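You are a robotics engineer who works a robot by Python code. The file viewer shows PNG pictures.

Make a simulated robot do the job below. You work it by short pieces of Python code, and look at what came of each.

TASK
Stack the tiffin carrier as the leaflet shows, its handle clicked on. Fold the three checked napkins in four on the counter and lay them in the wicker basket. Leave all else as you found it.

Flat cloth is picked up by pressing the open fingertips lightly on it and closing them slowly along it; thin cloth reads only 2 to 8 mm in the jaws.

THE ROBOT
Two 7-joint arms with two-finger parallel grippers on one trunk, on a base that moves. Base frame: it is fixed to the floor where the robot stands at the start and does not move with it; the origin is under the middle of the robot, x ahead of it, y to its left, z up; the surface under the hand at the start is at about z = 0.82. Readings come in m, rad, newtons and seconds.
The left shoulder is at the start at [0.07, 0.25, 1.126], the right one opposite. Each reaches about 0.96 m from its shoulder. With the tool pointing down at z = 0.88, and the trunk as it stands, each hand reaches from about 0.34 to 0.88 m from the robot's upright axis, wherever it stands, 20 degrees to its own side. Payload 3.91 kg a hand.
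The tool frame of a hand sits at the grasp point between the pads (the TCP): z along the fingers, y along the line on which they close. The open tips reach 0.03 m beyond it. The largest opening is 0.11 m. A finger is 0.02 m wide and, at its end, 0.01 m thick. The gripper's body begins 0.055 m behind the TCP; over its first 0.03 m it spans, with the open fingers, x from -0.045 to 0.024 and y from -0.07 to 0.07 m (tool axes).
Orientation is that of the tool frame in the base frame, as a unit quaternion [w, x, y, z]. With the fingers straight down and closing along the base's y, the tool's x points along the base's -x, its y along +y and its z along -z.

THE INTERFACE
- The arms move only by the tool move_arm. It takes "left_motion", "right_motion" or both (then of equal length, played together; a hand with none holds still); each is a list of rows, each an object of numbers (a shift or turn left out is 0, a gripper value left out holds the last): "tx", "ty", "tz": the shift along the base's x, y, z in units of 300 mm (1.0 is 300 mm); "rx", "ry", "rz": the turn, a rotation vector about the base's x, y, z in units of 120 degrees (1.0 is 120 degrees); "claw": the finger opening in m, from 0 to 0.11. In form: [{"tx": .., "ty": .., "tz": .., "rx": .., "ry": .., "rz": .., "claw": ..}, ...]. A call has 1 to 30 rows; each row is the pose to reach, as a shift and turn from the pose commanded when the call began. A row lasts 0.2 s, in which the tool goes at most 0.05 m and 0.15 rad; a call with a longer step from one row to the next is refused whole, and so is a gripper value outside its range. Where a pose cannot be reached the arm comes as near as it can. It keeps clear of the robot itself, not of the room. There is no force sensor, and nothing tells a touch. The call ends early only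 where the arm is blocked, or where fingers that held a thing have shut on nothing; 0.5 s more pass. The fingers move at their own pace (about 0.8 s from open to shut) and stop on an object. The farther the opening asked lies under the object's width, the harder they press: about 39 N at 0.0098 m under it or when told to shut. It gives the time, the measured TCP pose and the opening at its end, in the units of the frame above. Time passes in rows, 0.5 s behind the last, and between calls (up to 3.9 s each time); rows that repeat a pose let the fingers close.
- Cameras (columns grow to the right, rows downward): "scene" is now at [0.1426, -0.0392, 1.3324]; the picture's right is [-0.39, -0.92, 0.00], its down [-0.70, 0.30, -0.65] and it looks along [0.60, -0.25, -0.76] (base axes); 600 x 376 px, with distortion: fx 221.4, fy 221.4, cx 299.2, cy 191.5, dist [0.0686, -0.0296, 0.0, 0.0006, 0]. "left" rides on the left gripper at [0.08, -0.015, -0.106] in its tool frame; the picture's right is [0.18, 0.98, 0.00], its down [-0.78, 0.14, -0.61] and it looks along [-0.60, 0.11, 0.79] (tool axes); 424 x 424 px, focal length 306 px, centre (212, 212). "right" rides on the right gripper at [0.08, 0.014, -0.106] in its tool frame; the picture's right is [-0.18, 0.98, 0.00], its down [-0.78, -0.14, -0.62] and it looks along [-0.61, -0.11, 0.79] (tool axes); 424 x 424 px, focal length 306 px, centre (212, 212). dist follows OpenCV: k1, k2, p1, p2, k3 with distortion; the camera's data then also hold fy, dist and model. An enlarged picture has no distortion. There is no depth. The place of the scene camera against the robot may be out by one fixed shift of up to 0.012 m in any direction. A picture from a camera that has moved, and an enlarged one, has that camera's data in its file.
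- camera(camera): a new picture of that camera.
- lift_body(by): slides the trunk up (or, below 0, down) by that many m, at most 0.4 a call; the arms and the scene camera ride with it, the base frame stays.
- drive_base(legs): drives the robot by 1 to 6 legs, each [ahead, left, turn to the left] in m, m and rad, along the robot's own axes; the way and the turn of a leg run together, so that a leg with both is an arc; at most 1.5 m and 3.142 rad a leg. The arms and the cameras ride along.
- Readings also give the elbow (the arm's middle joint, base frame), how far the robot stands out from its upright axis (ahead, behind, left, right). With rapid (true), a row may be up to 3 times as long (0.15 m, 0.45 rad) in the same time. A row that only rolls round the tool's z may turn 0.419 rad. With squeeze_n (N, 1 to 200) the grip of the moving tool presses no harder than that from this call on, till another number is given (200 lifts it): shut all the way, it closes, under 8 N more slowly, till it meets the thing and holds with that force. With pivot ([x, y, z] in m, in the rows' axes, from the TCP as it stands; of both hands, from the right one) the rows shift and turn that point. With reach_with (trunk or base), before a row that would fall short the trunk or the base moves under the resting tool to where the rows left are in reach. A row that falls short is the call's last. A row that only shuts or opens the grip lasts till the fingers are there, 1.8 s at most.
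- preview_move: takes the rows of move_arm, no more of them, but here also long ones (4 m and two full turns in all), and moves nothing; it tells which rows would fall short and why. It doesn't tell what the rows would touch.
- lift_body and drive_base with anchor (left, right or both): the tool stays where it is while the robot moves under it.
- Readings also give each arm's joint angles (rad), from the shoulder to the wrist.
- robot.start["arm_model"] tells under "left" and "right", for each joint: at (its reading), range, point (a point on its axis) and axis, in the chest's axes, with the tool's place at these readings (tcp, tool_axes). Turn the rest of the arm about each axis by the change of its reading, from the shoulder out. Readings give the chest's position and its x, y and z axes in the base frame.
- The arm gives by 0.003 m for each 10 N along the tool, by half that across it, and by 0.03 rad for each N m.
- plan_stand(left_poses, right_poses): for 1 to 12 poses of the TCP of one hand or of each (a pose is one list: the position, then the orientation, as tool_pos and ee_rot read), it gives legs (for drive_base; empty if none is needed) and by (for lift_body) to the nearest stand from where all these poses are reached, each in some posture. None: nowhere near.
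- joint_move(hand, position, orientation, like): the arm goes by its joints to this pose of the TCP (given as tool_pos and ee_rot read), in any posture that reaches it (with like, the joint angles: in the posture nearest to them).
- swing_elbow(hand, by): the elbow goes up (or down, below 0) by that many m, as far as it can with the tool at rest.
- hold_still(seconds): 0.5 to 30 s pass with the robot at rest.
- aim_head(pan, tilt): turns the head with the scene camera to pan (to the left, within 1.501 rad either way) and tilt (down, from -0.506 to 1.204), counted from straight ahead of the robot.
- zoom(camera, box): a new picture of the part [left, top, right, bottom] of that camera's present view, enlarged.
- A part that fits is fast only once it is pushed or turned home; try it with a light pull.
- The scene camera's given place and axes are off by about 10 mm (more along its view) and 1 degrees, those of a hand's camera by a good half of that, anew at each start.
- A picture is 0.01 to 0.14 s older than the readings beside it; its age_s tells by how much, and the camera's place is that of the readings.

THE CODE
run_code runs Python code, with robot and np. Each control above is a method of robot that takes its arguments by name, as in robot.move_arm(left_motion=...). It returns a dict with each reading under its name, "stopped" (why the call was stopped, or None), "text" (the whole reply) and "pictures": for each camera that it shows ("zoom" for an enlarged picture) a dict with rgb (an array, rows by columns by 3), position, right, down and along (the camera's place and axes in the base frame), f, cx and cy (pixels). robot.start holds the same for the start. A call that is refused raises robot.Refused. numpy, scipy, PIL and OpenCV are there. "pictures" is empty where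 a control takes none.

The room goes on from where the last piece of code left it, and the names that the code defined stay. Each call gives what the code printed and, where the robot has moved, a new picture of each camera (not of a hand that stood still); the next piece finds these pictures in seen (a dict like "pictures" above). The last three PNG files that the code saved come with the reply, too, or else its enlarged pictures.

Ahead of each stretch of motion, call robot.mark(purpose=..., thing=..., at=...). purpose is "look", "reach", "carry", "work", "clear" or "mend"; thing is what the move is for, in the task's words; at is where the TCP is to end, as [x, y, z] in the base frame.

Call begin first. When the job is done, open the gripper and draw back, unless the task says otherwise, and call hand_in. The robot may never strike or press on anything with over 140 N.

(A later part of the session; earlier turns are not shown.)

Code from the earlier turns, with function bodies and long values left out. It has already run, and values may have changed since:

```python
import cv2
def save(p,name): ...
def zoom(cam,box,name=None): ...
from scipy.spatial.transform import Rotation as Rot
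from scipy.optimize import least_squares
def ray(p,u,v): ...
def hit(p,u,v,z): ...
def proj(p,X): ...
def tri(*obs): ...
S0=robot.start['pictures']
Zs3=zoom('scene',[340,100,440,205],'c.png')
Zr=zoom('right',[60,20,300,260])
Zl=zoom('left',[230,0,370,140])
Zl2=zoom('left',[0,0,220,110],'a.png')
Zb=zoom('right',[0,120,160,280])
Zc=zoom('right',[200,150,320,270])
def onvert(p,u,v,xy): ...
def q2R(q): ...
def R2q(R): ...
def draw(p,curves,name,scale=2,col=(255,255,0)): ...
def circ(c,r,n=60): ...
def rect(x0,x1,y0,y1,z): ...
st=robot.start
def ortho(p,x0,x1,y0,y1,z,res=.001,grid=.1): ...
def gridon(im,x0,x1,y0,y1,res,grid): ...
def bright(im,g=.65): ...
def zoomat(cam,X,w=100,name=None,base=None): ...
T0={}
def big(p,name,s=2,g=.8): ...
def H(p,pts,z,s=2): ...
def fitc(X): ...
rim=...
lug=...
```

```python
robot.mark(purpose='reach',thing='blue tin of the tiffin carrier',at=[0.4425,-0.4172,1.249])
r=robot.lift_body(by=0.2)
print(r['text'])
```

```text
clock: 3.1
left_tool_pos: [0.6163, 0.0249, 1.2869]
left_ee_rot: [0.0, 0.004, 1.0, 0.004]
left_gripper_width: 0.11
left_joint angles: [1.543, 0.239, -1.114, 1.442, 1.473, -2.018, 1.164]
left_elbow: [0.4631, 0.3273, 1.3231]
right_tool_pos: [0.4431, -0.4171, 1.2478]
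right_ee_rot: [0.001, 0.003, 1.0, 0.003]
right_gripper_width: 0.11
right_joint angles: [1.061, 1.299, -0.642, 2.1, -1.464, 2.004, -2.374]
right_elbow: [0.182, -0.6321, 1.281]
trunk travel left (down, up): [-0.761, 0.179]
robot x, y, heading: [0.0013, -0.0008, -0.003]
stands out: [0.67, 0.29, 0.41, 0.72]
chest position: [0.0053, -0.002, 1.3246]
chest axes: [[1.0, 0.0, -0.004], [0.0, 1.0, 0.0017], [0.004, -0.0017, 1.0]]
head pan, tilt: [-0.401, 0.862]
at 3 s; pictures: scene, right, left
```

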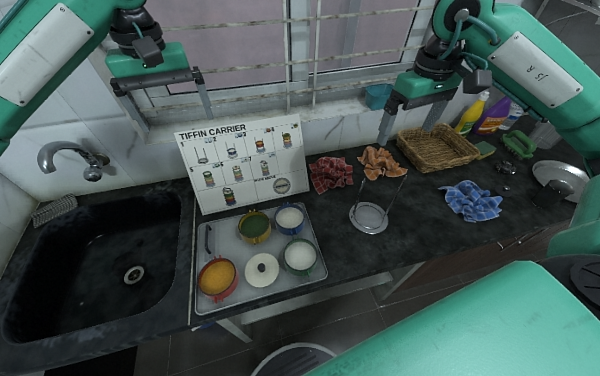

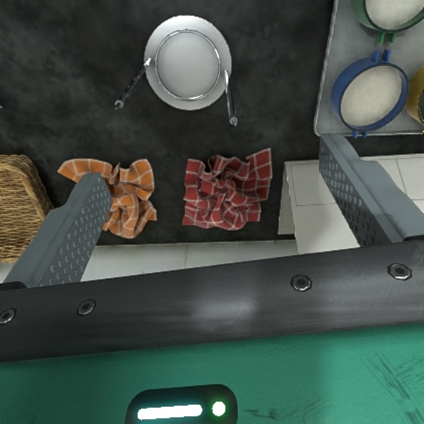

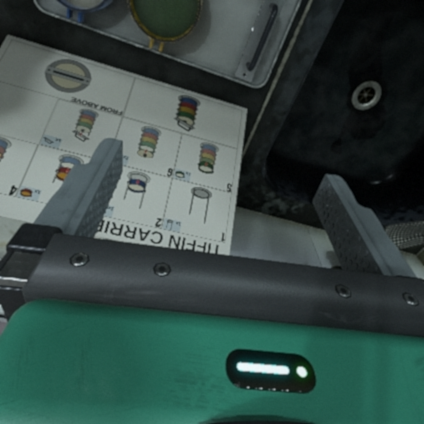

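```python
S1=dict(seen); r1=r
R1a=zoom('right',[95,5,275,185]);R1b=zoom('right',[274,0,424,170]); S1a=zoomat('scene',[.47,-.46,.93],130)
print({k:v for k,v in S1['scene'].items() if k!='rgb'})
big(R1a,'a.png',2.5);big(R1b,'b.png',2.5);big(S1a,'c.png')
```

```text
{'position': array([ 0.1438, -0.0397,  1.5314]), 'right': array([-0.3907, -0.9205,  0.    ]), 'down': array([-0.7017,  0.2978, -0.6472]), 'along': array([ 0.5958, -0.2529, -0.7623]), 'f': 221.4, 'cx': 299.2, 'cy': 191.5, 'fy': 221.4, 'dist': array([ 0.0686, -0.0296,  0.    ,  0.0006,  0.    ]), 'model': 'radial', 'age_s': 0.024}
at 3 s; pictures: a.png, b.png, c.png
```

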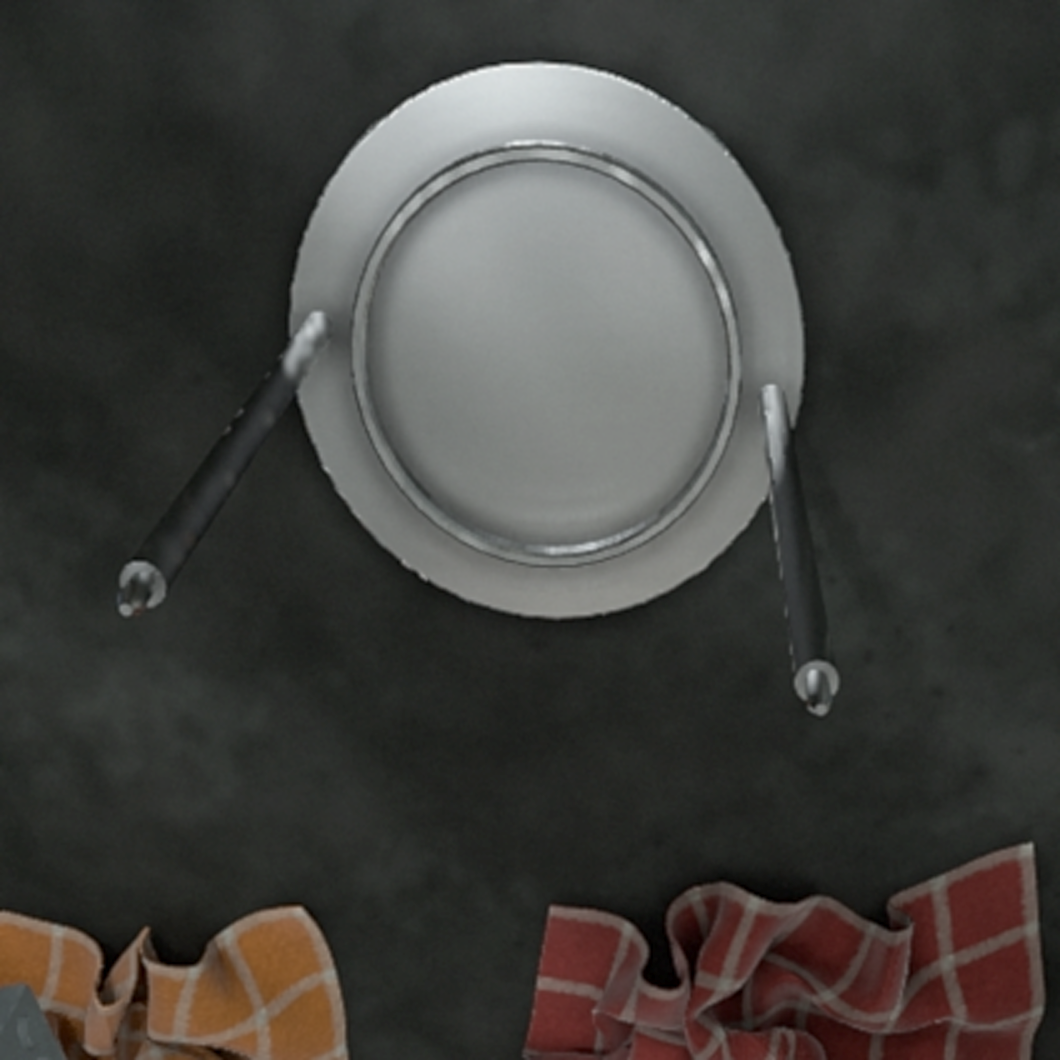

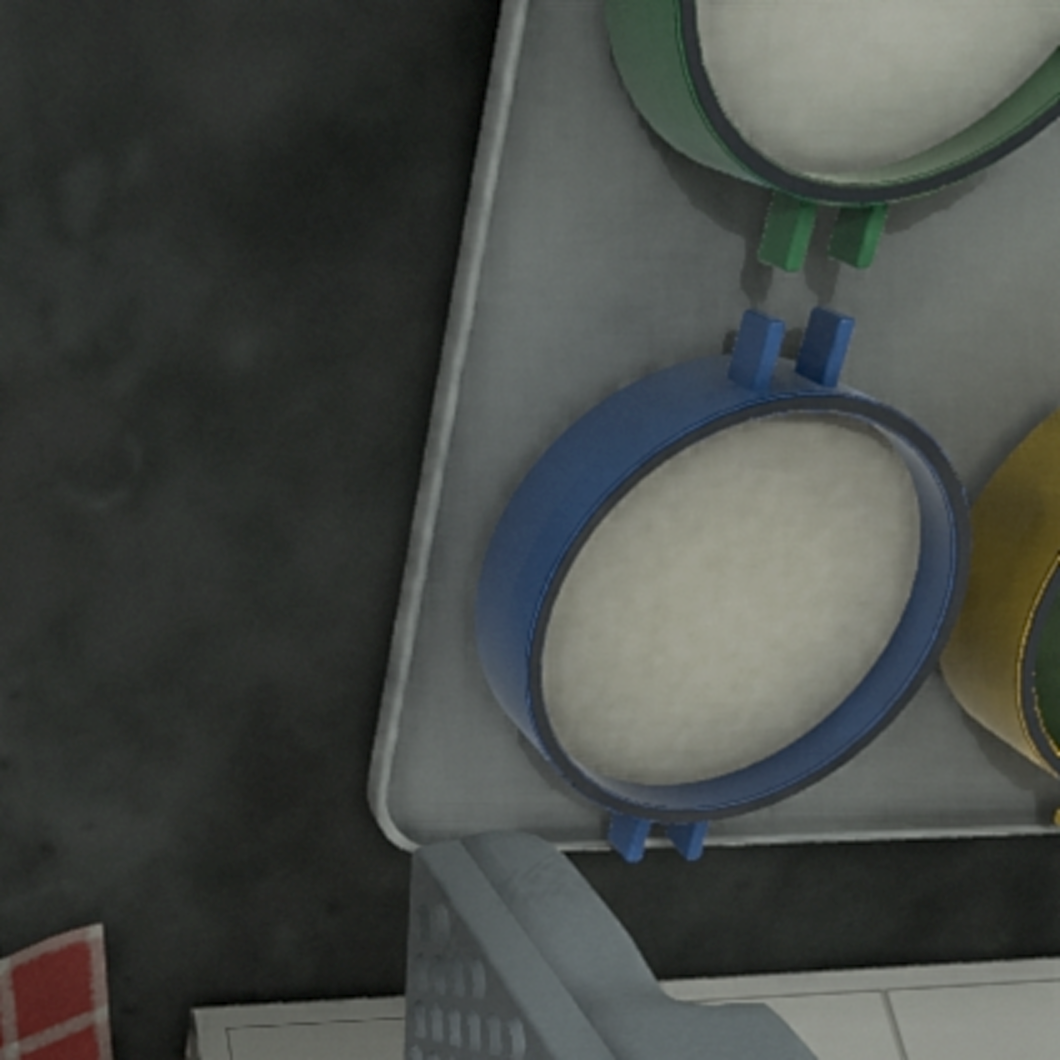

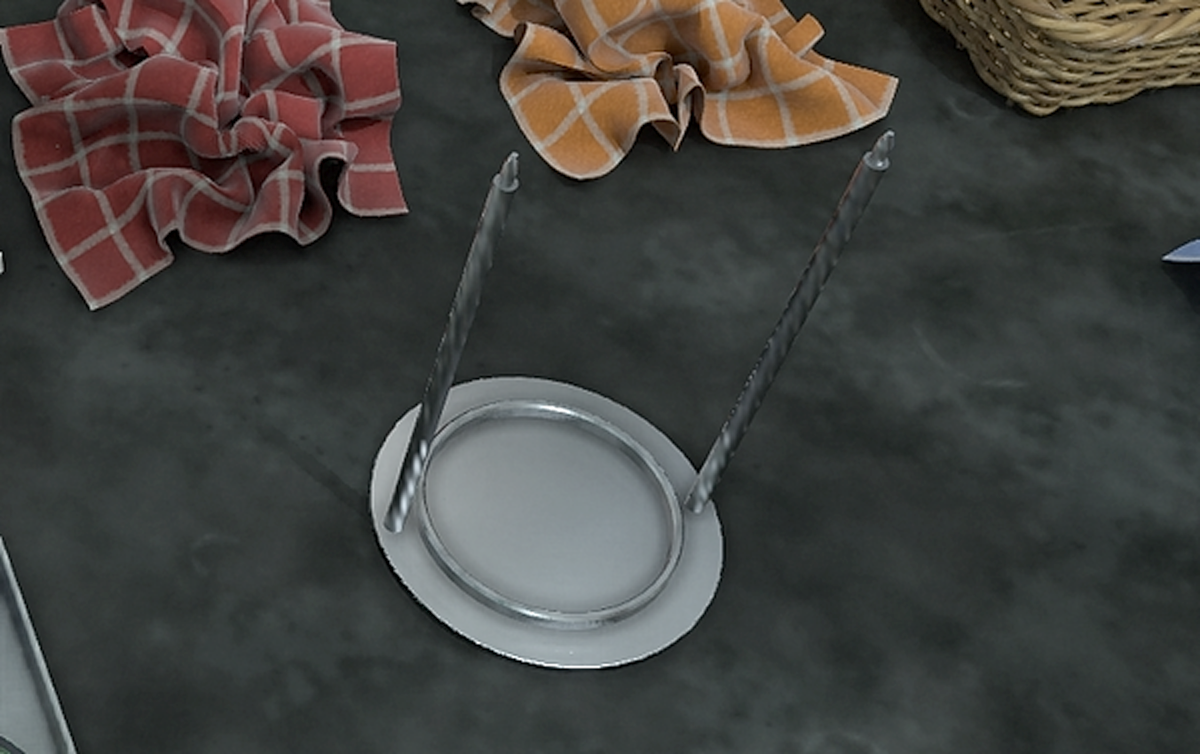

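```python
FRa=zoom('right',[60,150,140,230]);FRb=zoom('right',[290,110,370,190]);FLa=zoom('left',[70,120,150,200]);FLb=zoom('left',[290,155,370,235])
save(bright(np.hstack([FRa['rgb'],FRb['rgb']])),'a.png');save(bright(np.hstack([FLa['rgb'],FLb['rgb']])),'b.png')
SFr=zoom('scene',[360,95,460,158]);SFl=zoom('scene',[110,70,225,142])
save(bright(np.vstack([SFr['rgb'],SFl['rgb']])),'c.png')
```

```text
at 3 s; pictures: a.png, b.png, c.png
```

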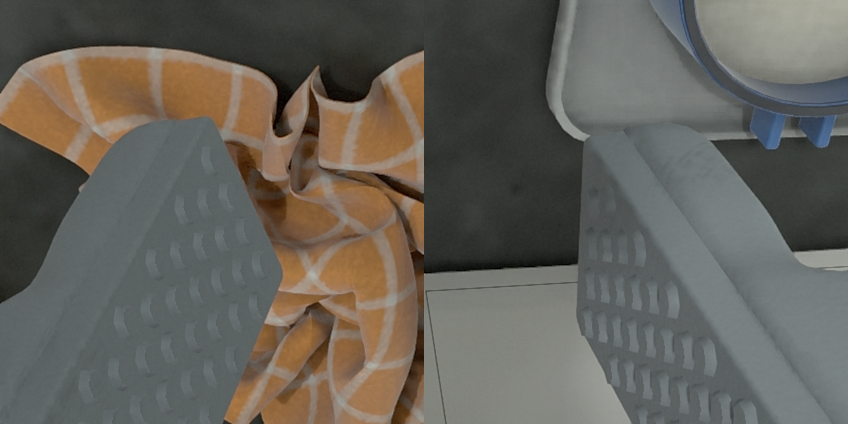

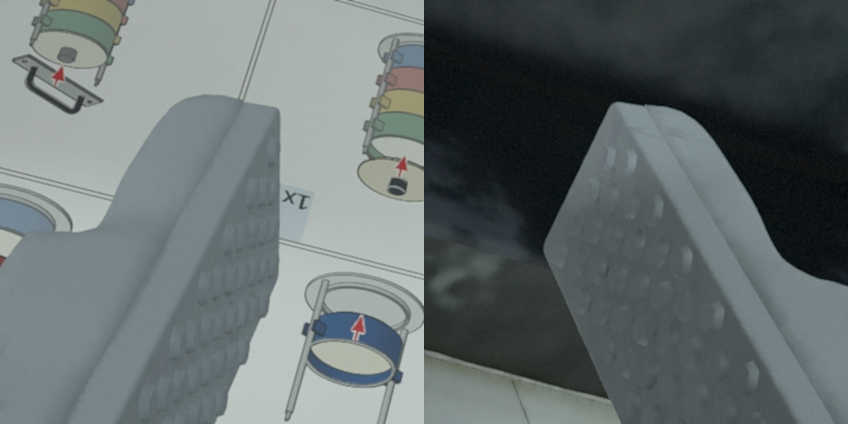

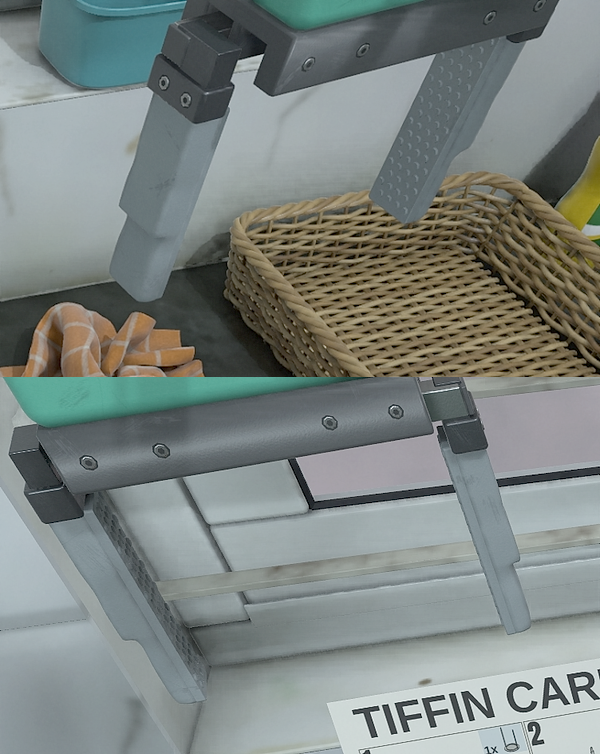

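```python
CAL={'scene':np.zeros(6),'right':np.zeros(6),'left':np.zeros(6)}
def cor(p,cam,c=None,off=None):
    c=CAL[cam] if c is None else c
    R=np.stack([p['right'],p['down'],p['along']],1); U,_,Vt=np.linalg.svd(R);R=U@Vt
    R2=R@Rot.from_rotvec(c[3:]).as_matrix();q=dict(p)
    q['position']=np.array(p['position'])+R@c[:3]+(0 if off is None else off);q['right'],q['down'],q['along']=R2.T
    return q
def px(u,v,s): return ((u+.5)/s-.5,(v+.5)/s-.5)
WP={ # world marks: (cam,pic,u,v,scale)
'A':[('scene',T0['blue'],1057,106,2),('scene',S1a,93,309,2),('right',R1a,1032,843,2.5),('right',R1b,102,925,2.5),('right',Zc,328,223,1)],
'B':[('scene',S1a,408,212,2),('right',R1a,550,906,2.5),('right',Zr,214,363,1),('scene',Zs3,210,164,1)],
'Ls':[('scene',S1a,506,184,2),('right',R1a,817,682,2.5),('right',Zc,192,350,1)],
'Rs':[('scene',S1a,877,161,2),('right',R1a,141,584,2.5)],
'Lt':[('scene',S1a,514,154,2),('right',R1a,820,710,2.5)],
'Rt':[('scene',S1a,889,134,2),('right',R1a,126,609,2.5),('right',Zb,68,326,1)],
'Lb':[('scene',S1a,394,525,2),('right',R1a,772,396,2.5),('scene',T0['base'],366,392,2),('right',Zr,307,176,1)],
'Rb':[('scene',S1a,695,505,2),('right',R1a,318,322,2.5),('scene',T0['base'],846,364,2),('right',Zr,106,147,1)],
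'lf1':[('scene',T0['blue'],917,53,2),('right',R1b,194,1008,2.5)],
'lf2':[('scene',T0['handle'],535,73,2),('left',S0['left'],654,398,2.5)],
'hole':[('scene',T0['handle'],638,203,2),('left',Zl,88,353,1)],
'bl1':[('scene',T0['blue'],537,176,2),('right',R1b,695,857,2.5)],'bl2':[('scene',T0['blue'],599,165,2),('right',R1b,636,859,2.5)],
'bl3':[('scene',T0['blue'],658,579,2),('right',R1b,847,319,2.5)],'bl4':[('scene',T0['blue'],729,563,2),('right',R1b,777,322,2.5)],
'yl1':[('scene',T0['yellow'],538,180,2),('left',Zl2,266,170,1)],'yl2':[('scene',T0['yellow'],603,168,2),('left',Zl2,235,162,1)],
}
def pose(r,h): return np.array(r[h+'_tool_pos']),q2R(r[h+'_ee_rot'])
HP=[] # hand marks: hand,reading,cam,pic,u,v,s,name,sign
HP+=[('right',r1,'right',FRa,212,118,1,'t+',-1),('right',r1,'right',FRa,284,275,1,'t-',-1),('right',r1,'right',FRb,160,138,1,'t+',1),('right',r1,'right',FRb,153,322,1,'t-',1),
('right',r1,'scene',SFr,404,224,1,'t+',-1),('right',r1,'scene',SFr,369,196,1,'t-',-1),
('right',st,'right',S0['right'],15,790,2.5,'s2',-1),('right',st,'right',S0['right'],216,768,2.5,'s1',-1),('right',st,'right',S0['right'],753,707,2.5,'s1',1),('right',st,'right',S0['right'],999,679,2.5,'s2',1),
('right',r1,'scene',SFr,308,64,1,'s2',1),('right',r1,'scene',SFr,362,50,1,'s1',1),('right',r1,'scene',SFr,489,17,1,'s1',-1),
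('left',r1,'left',FLa,279,109,1,'t+',-1),('left',r1,'left',FLa,279,275,1,'t-',-1),('left',r1,'left',FLb,188,101,1,'t+',1),('left',r1,'left',FLb,119,250,1,'t-',1),
('left',st,'left',S0['left'],198,650,2.5,'s2',-1),('left',st,'left',S0['left'],404,674,2.5,'s1',-1),('left',st,'left',S0['left'],858,727,2.5,'s1',1),('left',st,'left',S0['left'],1026,748,2.5,'s2',1),
('left',r1,'scene',SFl,89,85,1,'s2',1),('left',r1,'scene',SFl,161,74,1,'s1',1),('left',r1,'scene',SFl,330,46,1,'s1',-1),('left',r1,'scene',SFl,395,35,1,'s2',-1),('left',r1,'scene',SFl,205,321,1,'t+',1),('left',r1,'scene',SFl,507,258,1,'t+',-1)]
CIR={'base':[('scene',T0['base'],[(325,335),(360,257),(460,198),(560,189),(700,222),(820,300),(891,440),(840,550),(680,596),(500,557),(380,470)],2),
 ('right',R1a,[(290,310),(350,155),(540,62),(720,145),(804,350),(740,537),(560,619),(400,558)],2.5),('right',Zr,[(95,135),(130,62),(200,34),(270,58),(321,155),(290,230),(220,260),(150,238)],1)],
 'blue':[('scene',T0['blue'],rim['blue'],2),('right',R1b,[(528,670),(570,542),(680,435),(810,393),(920,432),(970,540),(935,670),(830,775),(680,822),(570,780)],2.5)]}
def BA(WP,HP,CIR,verbose=True,extra=None):
    wn=list(WP);cn=list(CIR)
    X0=[tri(*[(cor(p,c),*px(u,v,s)) for c,p,u,v,s in WP[n]])[0] for n in wn]
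    C0=[]
    for n in cn:
        c,p,pts,s=CIR[n][0];z=.83 if n=='base' else .88;cc,rr,_=fitc(H(cor(p,c),pts,z,s));C0.append([*cc,z,rr])
    x0=np.r_[CAL['scene'],CAL['right'],CAL['left'],np.zeros(6),[.01,.03,.024,.028,.045,-.062],np.ravel(X0),np.ravel(C0)]
    def f(x,lab=None):
        cal=dict(scene=x[:6],right=x[6:12],left=x[12:18]);off=dict(scene=np.zeros(3),right=np.zeros(3),left=x[21:24])
        w,tz,sx,y1,y2,sz=x[24:30];X=dict(zip(wn,x[30:30+3*len(wn)].reshape(-1,3)));C=dict(zip(cn,x[30+3*len(wn):].reshape(-1,4)))
        res=[x[:3]/.012,x[3:6]/.015,x[6:9]/.006,x[9:12]/.008,x[12:15]/.006,x[15:18]/.008,x[18:21]/.003,x[21:24]/.004,[(w-.01)/.0005,(tz-.03)/.0005]]
        cache={}
        def G(c,p):
            if id(p) not in cache: cache[id(p)]=cor(p,c,cal[c],off[c])
            return cache[id(p)]
        for n in wn:
            for c,p,u,v,s in WP[n]:
                e=(proj(G(c,p),X[n])[0]-px(u,v,s))/p['f']/.0015;res.append(e)
                if lab is not None and np.abs(e).max()>1.5: print(n,c,e)
        for h,r,c,p,u,v,s,n,sg in HP:
            P,R=pose(r,h);t={'t+':[w,sg*.055,tz],'t-':[-w,sg*.055,tz],'s1':[sx,sg*y1,sz],'s2':[sx,sg*y2,sz]}[n]
            e=(proj(G(c,p),P+off[h]+R@t)[0]-px(u,v,s))/p['f']/.003;res.append(e)
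            if lab is not None and np.abs(e).max()>1.5: print(h,n,sg,c,e)
        for n in cn:
            for c,p,pts,s in CIR[n]:
                res.append((np.linalg.norm(H(G(c,p),pts,C[n][2],s)[:,:2]-C[n][:2],axis=1)-C[n][3])/.0007)
        for a in 'LR': res+=[(X[a+'s']-X[a+'b'])[:2]/.0007,(X[a+'t']-X[a+'s'])[:2]/.0004,[(X[a+'b'][2]-C['base'][2])/.001]]
        res+=[[(X['Ls'][2]-X['Rs'][2])/.0005,(X['Lt'][2]-X['Rt'][2])/.0005]]
        if extra: res+=extra(X,C)
        if lab is not None: return cal,off,X,C
        return np.concatenate([np.ravel(a) for a in res])
    o=least_squares(f,x0,loss='soft_l1',x_scale=.01)
    cal,off,X,C=f(o.x,1)
    if verbose: print('cost',o.cost,len(o.fun));print(cal,off,o.x[24:30]);[print(k,v) for k,v in X.items()];print(C)
    return cal,off,X,C
cal,off,X,C=BA(WP,HP,CIR)
```

```text
Rb right [-0.4951  2.0821]
cost 21.870268613040306 230
{'scene': array([ 0.0002, -0.0036,  0.0149, -0.0118, -0.0026,  0.0048]), 'right': array([ 0.0001,  0.0007,  0.0013, -0.0001,  0.0037, -0.002 ]), 'left': array([-0.0083,  0.0017, -0.0113, -0.0029,  0.0117, -0.0013])} {'scene': array([0., 0., 0.]), 'right': array([0., 0., 0.]), 'left': array([ 0.0014, -0.003 ,  0.0023])} [ 0.0096  0.03    0.0229  0.0249  0.0454 -0.0627]
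A [ 0.6441 -0.3376  0.822 ]
B [ 0.6385 -0.4956  0.8205]
Ls [ 0.4965 -0.4     1.0247]
Rs [ 0.4559 -0.5176  1.0248]
Lt [ 0.4965 -0.4001  1.038 ]
Rt [ 0.4559 -0.5175  1.038 ]
Lb [ 0.4963 -0.3998  0.8217]
Rb [ 0.4559 -0.5175  0.8217]
lf1 [ 0.6781 -0.3109  0.8228]
lf2 [0.7198 0.1053 0.8307]
hole [0.6619 0.0855 0.8334]
bl1 [ 0.6315 -0.1813  0.8641]
bl2 [ 0.6293 -0.1971  0.8639]
bl3 [ 0.5003 -0.1622  0.8626]
bl4 [ 0.498  -0.1783  0.8629]
yl1 [ 0.6414 -0.0573  0.8707]
yl2 [ 0.6402 -0.0738  0.8702]
{'base': array([ 0.4764, -0.4582,  0.8215,  0.0696]), 'blue': array([ 0.5649, -0.18  ,  0.872 ,  0.0526])}
at 3 s; pictures: none, as the robot has not moved
```

```python
CAL.update({k:np.array(v) for k,v in cal.items()})
from scipy.interpolate import PchipInterpolator
R0=np.diag([-1.,1,-1])
def E2R(e): return Rot.from_euler('ZYX',e,degrees=True).as_matrix()@R0
def R2E(R): return Rot.from_matrix(R@R0).as_euler('ZYX',degrees=True)
LAST=r1
CMD={h:np.r_[LAST[h+'_tool_pos'],0,0,0,.11] for h in('left','right')}
def full(cur,w):
    s=cur.copy()
    if 'p' in w: s[:3]=w['p']
    if 'd' in w: s[:3]+=w['d']
    for i,k in enumerate(['x','y','z','yaw','pitch','roll','claw']):
        if k in w: s[i]=w[k]
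    return s
def stepcost(A,v,w):
    R=Rot.from_euler('ZYX',A[:,3:6],degrees=True)
    ang=(R[1:]*R[:-1].inv()).magnitude();d=np.linalg.norm(np.diff(A[:,:3],axis=0),axis=1)
    return np.maximum(np.maximum(d/v,ang/w),np.abs(np.diff(A[:,6]))/.03)
def path(W,v=.046,w=.14,ease=True,start=None,lin=False):
    start=start or CMD;K={}
    n=max(len(x) for x in W.values())
    for h,ws in W.items():
        L=[start[h].copy()]
        for x in ws: L.append(full(L[-1],x))
        while len(L)<n+1: L.append(L[-1].copy())
        K[h]=np.array(L)
    c=np.max([stepcost(K[h],v,w) for h in K],0)+1e-3;t=np.r_[0,np.cumsum(c)]
    tt=np.linspace(0,t[-1],800)
    F={h:(PchipInterpolator(t,K[h]) if not lin else (lambda x,h=h:np.stack([np.interp(x,t,K[h][:,i]) for i in range(7)],1))) for h in K}
    s=np.r_[0,np.cumsum(np.max([stepcost(F[h](tt),v,w) for h in K],0)+1e-7)]
    N=max(1,int(np.ceil(s[-1])))
    if ease and s[-1]>1.2:
        while True:
            sp=np.ones(N);sp[0]=.55;sp[-1]=.35
            if N>3: sp[-2]=.7
            if sp.sum()>=s[-1]: break
            N+=1
    else: sp=np.ones(N)
    ti=np.interp(np.cumsum(sp)/sp.sum()*s[-1],s,tt)
    return {h:F[h](ti) for h in K}
def torows(A,c):
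    Rc=E2R(c[3:6]);out=[]
    for a in A:
        d=(a[:3]-c[:3])/.3;rv=Rot.from_matrix(E2R(a[3:6])@Rc.T).as_rotvec()/np.radians(120)
        out.append(dict(zip(['tx','ty','tz','rx','ry','rz','claw'],map(float,[*d,*rv,min(.11,max(0,a[6]))]))))
    return out
def report(r,hands=('left','right')):
    print('t',r['clock'],'stopped',r['stopped'])
    for h in hands:
        P,R=pose(r,h);print(h,P,R2E(R).round(1),'w',r[h+'_gripper_width'],'err mm',((P-CMD[h][:3])*1000).round(1),'q',r[h+'_joint angles'],'elb',r[h+'_elbow'])
def play(P,quiet=False,**kw):
    global LAST
    N=len(next(iter(P.values())));nc=int(np.ceil(N/30));edges=np.linspace(0,N,nc+1).astype(int)
    for a,b in zip(edges[:-1],edges[1:]):
        r=robot.move_arm(**{h+'_motion':torows(P[h][a:b],CMD[h]) for h in P},**kw);LAST=r
        for h in P: CMD[h]=P[h][b-1].copy()
        if r['stopped']: print(r['text']);break
    if not quiet: report(r,tuple(P))
    return r
def go(v=.046,w=.14,ease=True,lin=False,quiet=False,kw={},**W): return play(path(W,v,w,ease,lin=lin),quiet,**kw)
def preview(**W):
    P=path(W,v=.1,w=.3);N=len(next(iter(P.values())));idx=np.unique(np.linspace(0,N-1,min(N,30)).round().astype(int))
    r=robot.preview_move(**{h+'_motion':torows(P[h][idx],CMD[h]) for h in P});print(r['text'][:900]);return r
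def resync(h):
    P,R=pose(LAST,h);e=R2E(R);e[0]+=360*np.round((CMD[h][3]-e[0])/360);CMD[h][:6]=np.r_[P,e]
pv=preview(right=[dict(p=[.53,-.25,1.13],yaw=-18),dict(p=[.565,-.18,.885],yaw=-28),dict(z=.97),dict(p=[.52,-.3,1.12],yaw=-80),dict(p=[.476,-.459,1.12],yaw=-129),dict(z=.88)])
print(pv.keys())
pv=preview(left=[dict(p=[.48,.33,1.25])])
```

```text
every row is in reach
dict_keys(['stopped', 'text', 'every row is in reach', 'pictures'])
every row is in reach
at 3 s; pictures: scene
```

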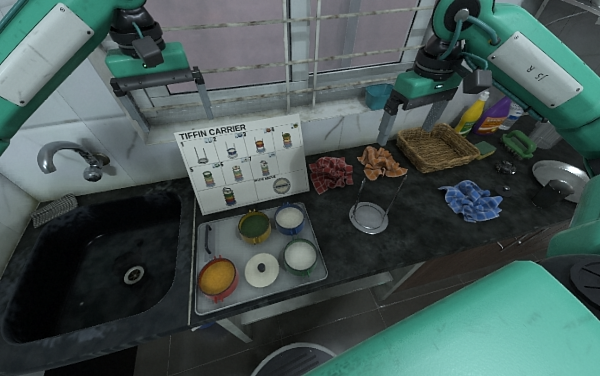

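```python
robot.mark(purpose='reach',thing='blue tin of the tiffin carrier',at=[.565,-.18,.925])
r=go(right=[dict(p=[.535,-.235,1.12],yaw=-20),dict(p=[.565,-.18,.925],yaw=-28)],left=[dict(p=[.52,.26,1.27]),dict(p=[.48,.33,1.25])])
```

```text
t 6.6 stopped None
right [ 0.5634 -0.1793  0.9271] [-28.4  -0.4   0.2] w 0.11 err mm [-1.6  0.7  2.1] q [1.038, 0.674, -1.393, 1.714, -2.011, 1.464, -1.62] elb [0.352, -0.4839, 1.1651]
left [0.4778 0.3313 1.2525] [-0.5 -0.1  0.3] w 0.11 err mm [-2.2  1.3  2.5] q [1.733, 1.161, -1.426, 2.073, 1.766, -1.798, 0.93] elb [0.2451, 0.609, 1.358]
at 7 s; pictures: scene, right, left
```

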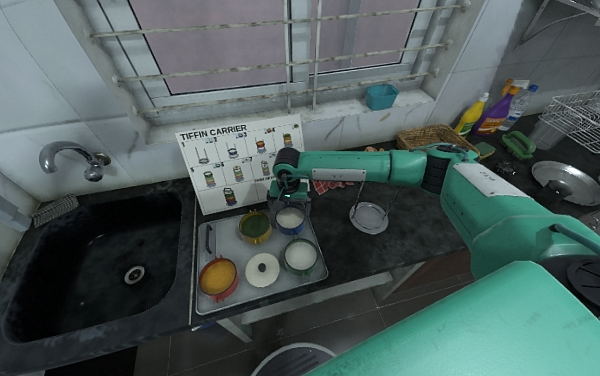

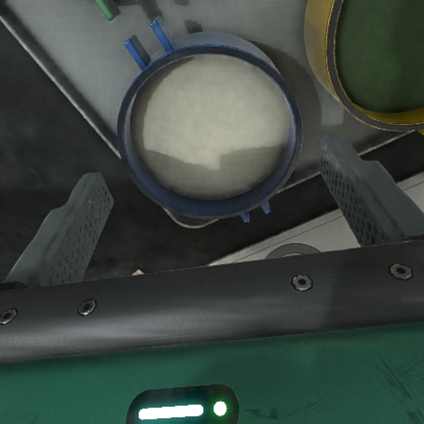

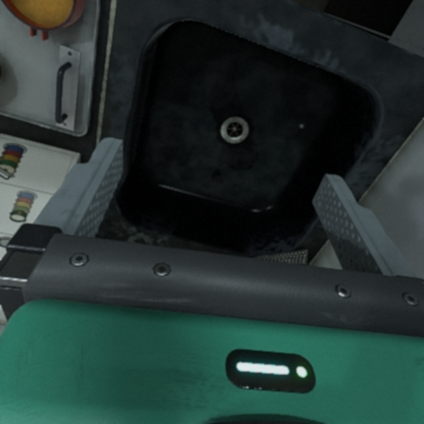

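```python
def now():
    global LAST
    r=robot.camera(camera='right'); 
    if 'right_tool_pos' in r: LAST=r
    return r
r2=now();print(r2.keys());report(LAST)
R2=zoom('right',[100,10,320,230]);print(R2['position'],seen['right']['position'])
def tinmodel(c,z,a,r=.0526):
    d=np.array([np.cos(np.radians(a)),np.sin(np.radians(a)),0]);n=np.array([-d[1],d[0],0]);c=np.array([c[0],c[1],z])
    cs=[circ(c,r)]
    for s in(1,-1):
        for t in(1,-1): cs.append(np.array([c+s*d*.052+t*n*.008-[0,0,.0085],c+s*d*.0665+t*n*.008-[0,0,.0085]]))
    return cs
draw(cor(R2,'right'),tinmodel([.5649,-.18],.872,-8.3),'a.png',2.5)
S2=zoomat('scene',[.565,-.18,.93],100);big(S2,'b.png')
```

```text
dict_keys(['stopped', 'text', 'taken', 'pictures'])
t 6.6 stopped None
left [0.4778 0.3313 1.2525] [-0.5 -0.1  0.3] w 0.11 err mm [-2.2  1.3  2.5] q [1.733, 1.161, -1.426, 2.073, 1.766, -1.798, 0.93] elb [0.2451, 0.609, 1.358]
right [ 0.5634 -0.1793  0.9271] [-28.4  -0.4   0.2] w 0.11 err mm [-1.6  0.7  2.1] q [1.038, 0.674, -1.393, 1.714, -2.011, 1.464, -1.62] elb [0.352, -0.4839, 1.1651]
[ 0.4988 -0.1278  1.0328] [ 0.4988 -0.1278  1.0328]
at 7 s; pictures: a.png, b.png
```

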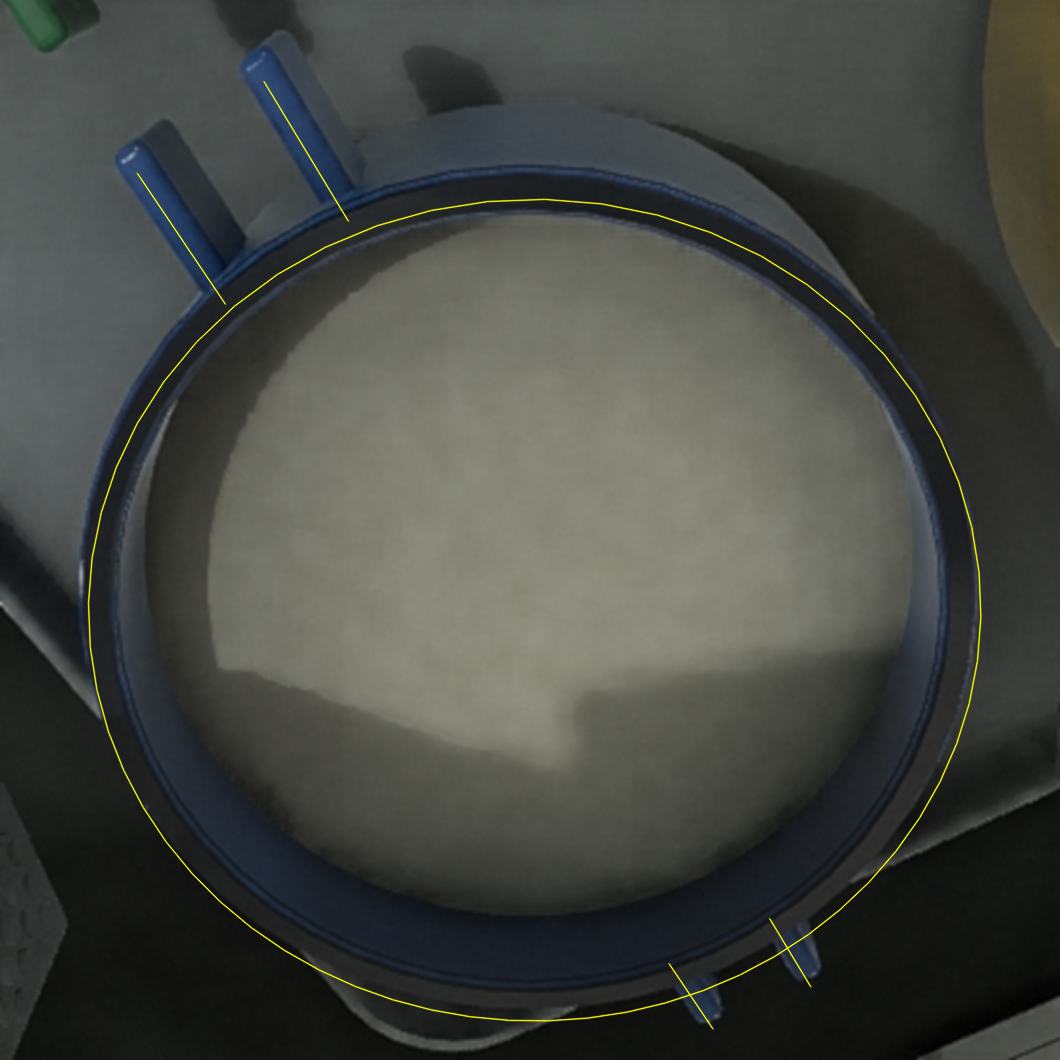

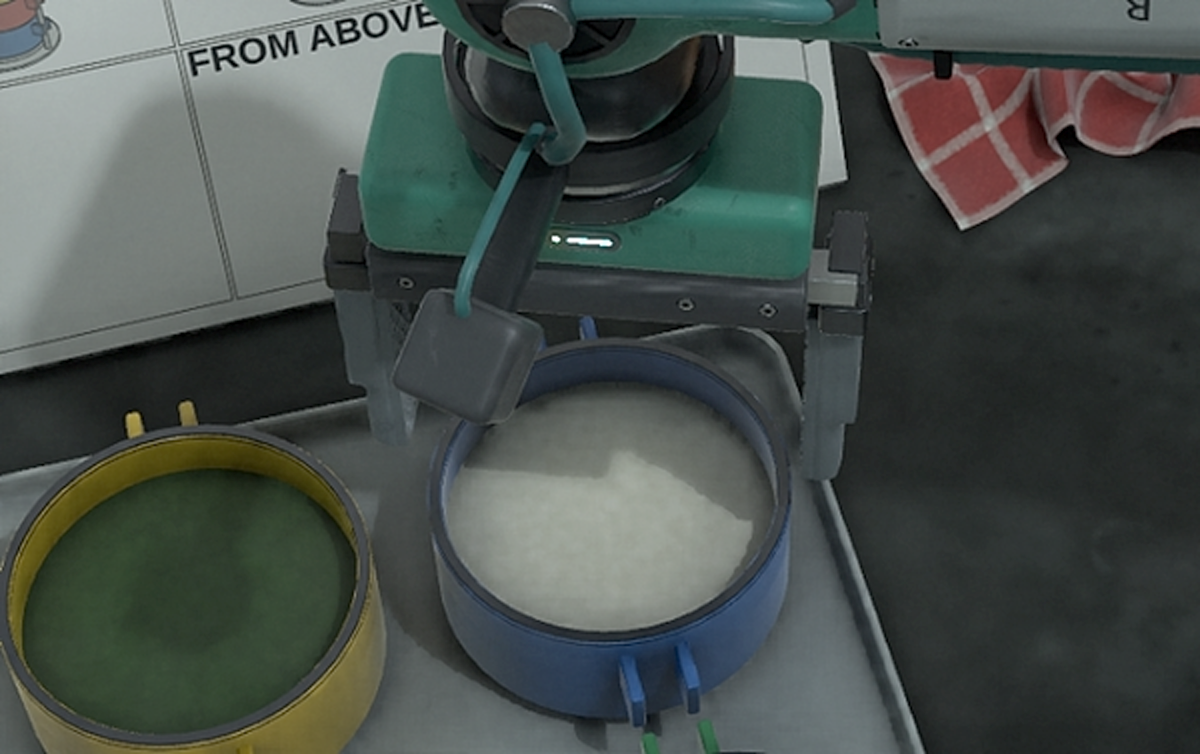

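```python
pts=[(80,570),(110,432),(205,295),(350,199),(540,165),(720,207),(875,330),(955,460),(978,600),(945,765),(850,880),(700,972),(540,1008),(350,968),(200,868),(105,720)]
P,R=pose(LAST,'right')
for z in(.868,.872,.876):
    c,r_,e=fitc(H(cor(R2,'right'),pts,z,2.5));print(z,c,2*r_,e,R.T@(np.r_[c,z]-P))
L=H(cor(R2,'right'),[(127,152),(252,60),(710,1018),(813,974)],.8635,2.5);d=L[2:].mean(0)-L[:2].mean(0);print(L,np.degrees(np.arctan2(d[1],d[0])),np.linalg.norm(d))
cs=fitc(H(cor(S2,'scene'),[(429,490),(470,400),(540,353),(620,338),(700,357),(770,420),(791,485),(750,580),(610,638),(490,598)],.872));print(cs)
```

```text
0.868 [ 0.564  -0.1799] 0.10762312293964814 0.0003962545754871591 [-0.0004 -0.0005  0.0591]
0.872 [ 0.5624 -0.1787] 0.105001442837905 0.00038660188462107077 [ 0.0016 -0.0001  0.0551]
0.876 [ 0.5609 -0.1774] 0.10237976273615344 0.0003769491937549645 [0.0035 0.0003 0.0511]
[[ 0.4961 -0.1777  0.8635]
 [ 0.4983 -0.1621  0.8635]
 [ 0.6276 -0.1966  0.8635]
 [ 0.6301 -0.1801  0.8635]] -7.997001288995729 0.13296366196177942
(array([ 0.5645, -0.1796]), np.float64(0.05200879330930036), np.float64(0.00047932920636914434))
at 7 s; pictures: none, as the robot has not moved
```

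```python
def seq(*segs):
    # segs: (dict of hand->waypoints, options); joined into one list of rows
    cur={h:CMD[h].copy() for h in CMD};hands=[h for h in('left','right') if any(h in s[0] for s in segs)];out={h:[] for h in hands}
    for W,o in segs:
        if o.get('one'): P={h:full(cur[h],W[h][0])[None] for h in W}
        else: P=path(W,start=cur,**o)
        N=len(next(iter(P.values())))
        for h in hands:
            A=P[h] if h in P else np.repeat(cur[h][None],N,0);out[h].append(A);cur[h]=A[-1].copy()
    return {h:np.vstack(out[h]) for h in hands}
def RH(*w,**o): return (dict(right=list(w)),o)
def LH(*w,**o): return (dict(left=list(w)),o)
robot.mark(purpose='reach',thing='blue tin of the tiffin carrier',at=[.5626,-.1787,.88])
r=play(seq(RH(dict(p=[.5642,-.1794,.878]),v=.016),RH(dict(claw=.09),one=True)))
```

```text
t 8.8 stopped None
right [ 0.5621 -0.1787  0.8809] [-28.2  -0.4   0.1] w 0.1056 err mm [-2.1  0.7  2.9] q [0.986, 0.648, -1.424, 1.646, -2.059, 1.391, -1.641] elb [0.3481, -0.4761, 1.147]
at 9 s; pictures: scene, right
```

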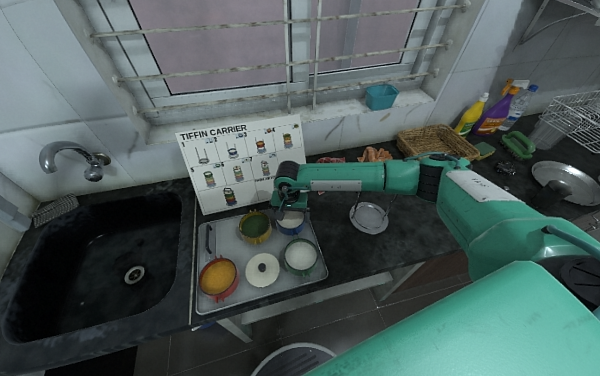

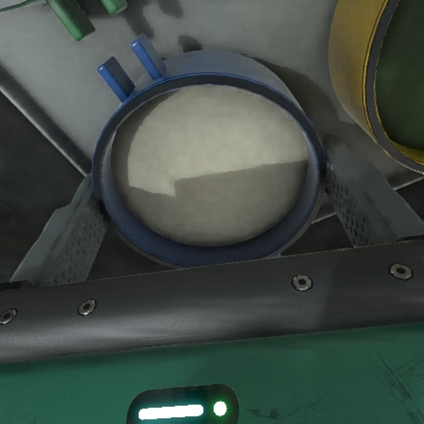

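```python
robot.mark(purpose='carry',thing='blue tin',at=[.476,-.459,1.11])
r=go(right=[dict(z=.94),dict(p=[.545,-.25,1.085],yaw=-62),dict(p=[.505,-.375,1.13],yaw=-108),dict(p=[.478,-.4595,1.112],yaw=-128.8)],v=.04)
R3=zoom('right',[70,15,350,295]);big(R3,'a.png',2.5)
S3=zoomat('scene',[.476,-.459,1.06],110);big(S3,'b.png')
```

```text
t 13.3 stopped None
right [ 0.4759 -0.4588  1.1143] [-129.3   -0.2    0.2] w 0.1056 err mm [-2.1  0.7  2.3] q [1.063, 1.396, -1.063, 1.991, -1.649, 1.613, -0.312] elb [0.1512, -0.6409, 1.293]
at 13 s; pictures: scene, right, a.png, b.png
```

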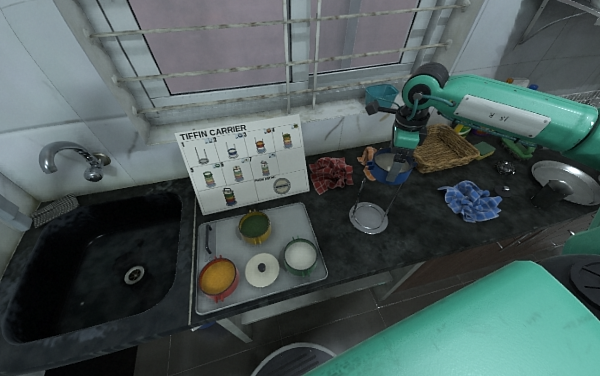

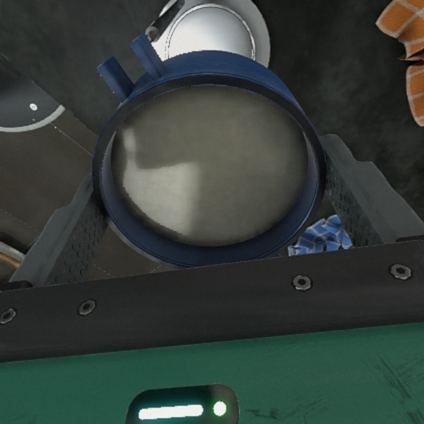

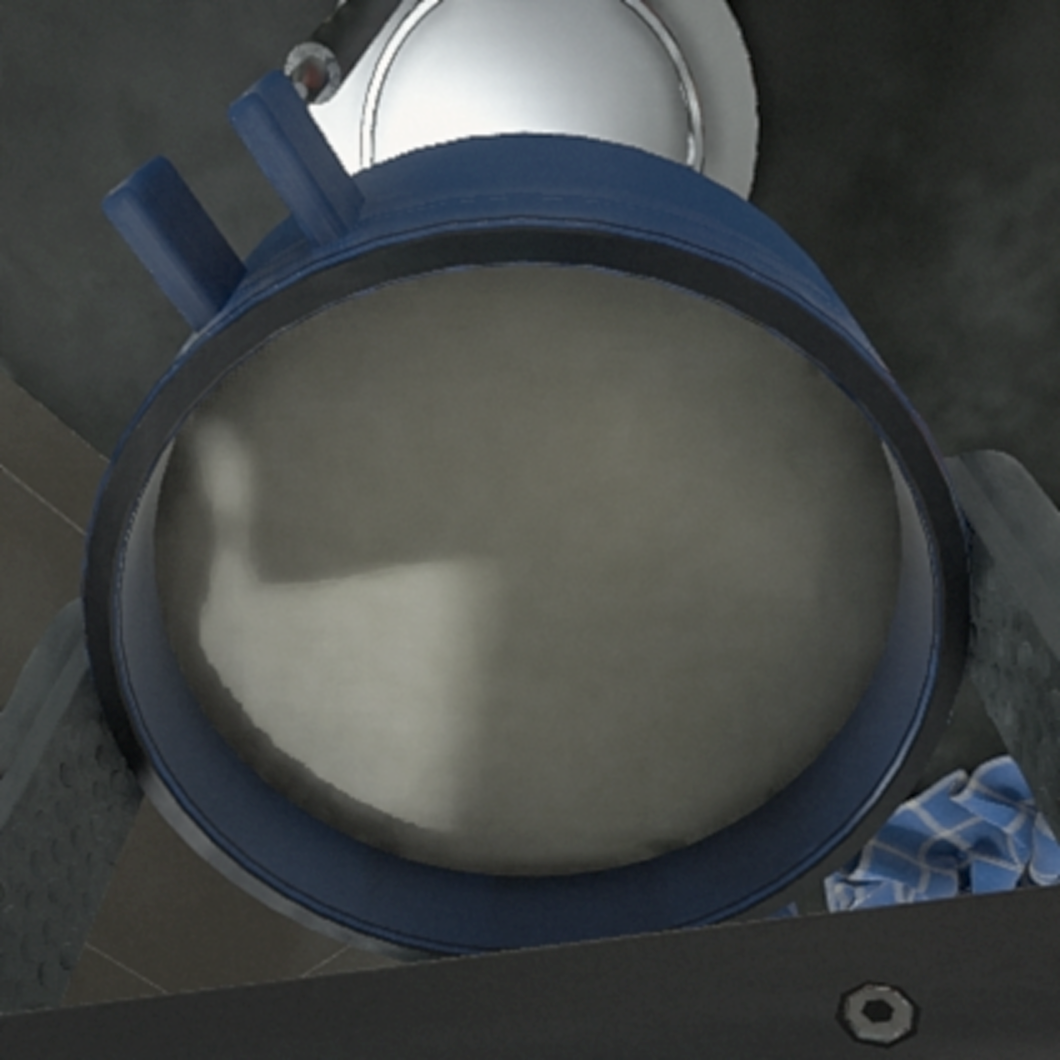

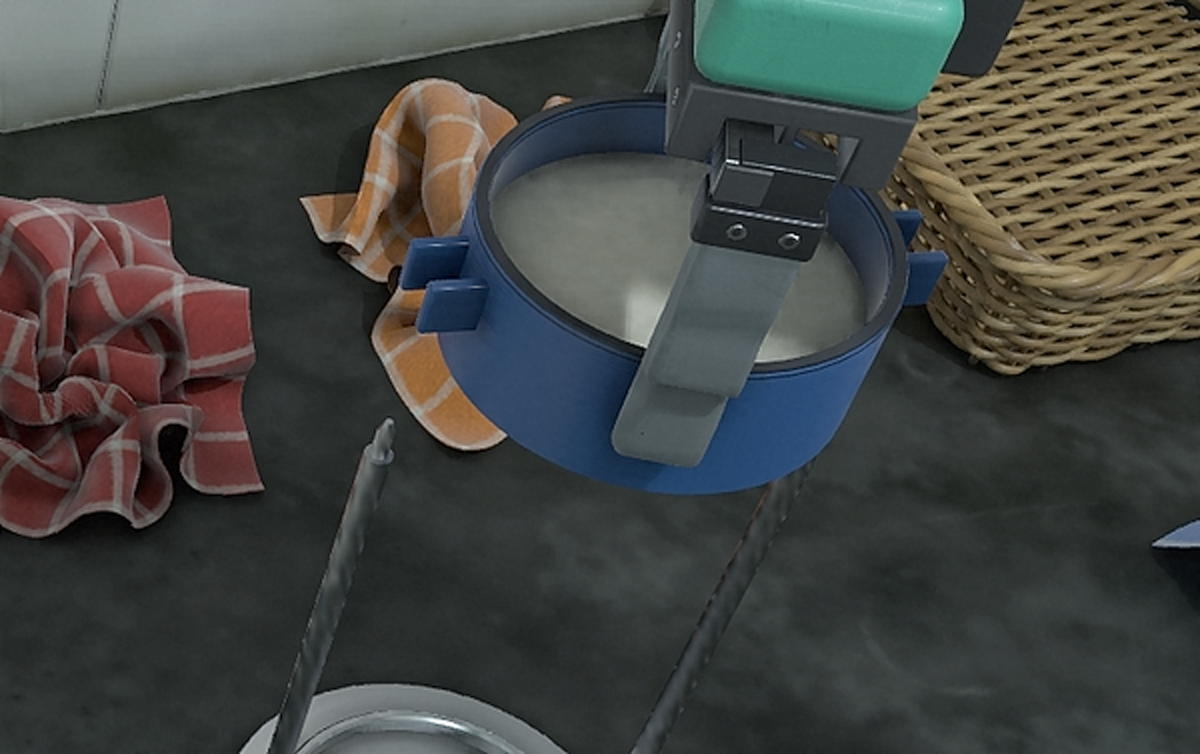

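```python
P,R=pose(LAST,'right');Rc=cor(R3,'right');Sc=cor(S3,'scene')
pts=[(83,600),(110,470),(195,338),(340,250),(520,216),(700,247),(860,340),(945,460),(971,600),(930,760),(830,872),(300,922),(150,790)]
for dz in(.009,.011,.013):
    c,r_,e=fitc(H(Rc,pts,P[2]-dz,2.5));L=H(Rc,[(118,200),(247,102)],P[2]-dz-.0085,2.5);m=L.mean(0)
    print(dz,c,2*r_,e,R.T@(np.r_[c,P[2]-dz]-P),'fork',m,np.degrees(np.arctan2(*(m[:2]-c)[::-1])))
for z in(1.0225,1.0247,1.027):print('rod L hand',H(Rc,[(312,72)],z,2.5))
print('rod L scene',H(Sc,[(380,455)],1.0247),H(Sc,[(390,420)],1.038))
print(tri((Sc,*px(380,455,2)),(Rc,*px(312,72,2.5))))
print('lug',tri((Sc,*px(428,284,2)),(Rc,*px(118,200,2.5))),tri((Sc,*px(412,241,2)),(Rc,*px(247,102,2.5))))
L=H(Sc,[(428,284),(412,241),(947,254),(920,213)],P[2]-.0195);print(L,L.mean(0));d=L[:2].mean(0)-L[2:].mean(0);print(np.degrees(np.arctan2(d[1],d[0])))
print(fitc(H(Sc,[(472,205),(500,135),(600,97),(880,205),(909,265),(880,335),(770,376),(620,350),(520,283)],P[2]-.011)))
print('base',fitc(H(Rc,[(730,5),(752,60),(760,130),(750,190)],.8215,2.5)),fitc(H(Rc,[(362,150),(370,80),(415,5),(640,0),(690,75),(704,150)],.828,2.5)))
```

```text
0.009 [ 0.4754 -0.4571] 0.1045256638064709 0.00030270041079311007 [ 0.001  -0.0015  0.009 ] fork [ 0.4965 -0.3954  1.0968] 71.10347184537301
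0.011 [ 0.4743 -0.458 ] 0.10635304081560544 0.0003079923912617859 [-0.0003 -0.0018  0.011 ] fork [ 0.4959 -0.3953  1.0948] 71.06038628007329
0.013 [ 0.4733 -0.4589] 0.10818041782472924 0.000313284371730448 [-0.0017 -0.002   0.013 ] fork [ 0.4952 -0.3951  1.0928] 71.01876162516834
rod L hand [[ 0.4944 -0.3987  1.0225]]
rod L hand [[ 0.4948 -0.3988  1.0247]]
rod L hand [[ 0.4953 -0.3989  1.027 ]]
rod L scene [[ 0.4962 -0.4005  1.0247]] [[ 0.497  -0.4007  1.038 ]]
(array([ 0.4951, -0.399 ,  1.0265]), [np.float64(0.00019886274133509605), np.float64(0.00019886274133514397)])
lug (array([ 0.4899, -0.3924,  1.0983]), [np.float64(0.0008204697985261221), np.float64(0.0008204697985261083)]) (array([ 0.505 , -0.3976,  1.0982]), [np.float64(0.0005704421947271543), np.float64(0.0005704421947272692)])
[[ 0.4931 -0.3946  1.0948]
 [ 0.5081 -0.4     1.0948]
 [ 0.4496 -0.523   1.0948]
 [ 0.4647 -0.5274  1.0948]] [ 0.4789 -0.4612  1.0948]
71.24320290474107
(array([ 0.4778, -0.4603]), np.float64(0.05280699867850829), np.float64(0.0008148100043703616))
base (array([ 0.4846, -0.4622]), np.float64(0.06102892486719454), np.float64(3.811947084289427e-05)) (array([ 0.4764, -0.4569]), np.float64(0.052435847827465944), np.float64(0.00027946726869227995))
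at 13 s; pictures: none, as the robot has not moved
```

```python
robot.mark(purpose='carry',thing='blue tin',at=[.476,-.459,.985])
r=go(right=[dict(x=.4775,y=-.4597,z=1.075),dict(z=.985)],v=.018)
R4=zoom('right',[70,15,350,295]);big(R4,'a.png',1.5)
S4=zoomat('scene',[.476,-.459,1.02],150);big(S4,'b.png')
```

```text
t 15.5 stopped None
right [ 0.476  -0.4585  0.9869] [-129.2   -0.3    0.1] w 0.1056 err mm [-1.5  1.2  1.9] q [0.869, 1.34, -1.168, 1.916, -1.817, 1.36, -0.316] elb [0.1579, -0.635, 1.2619]
at 15 s; pictures: scene, right, a.png, b.png
```

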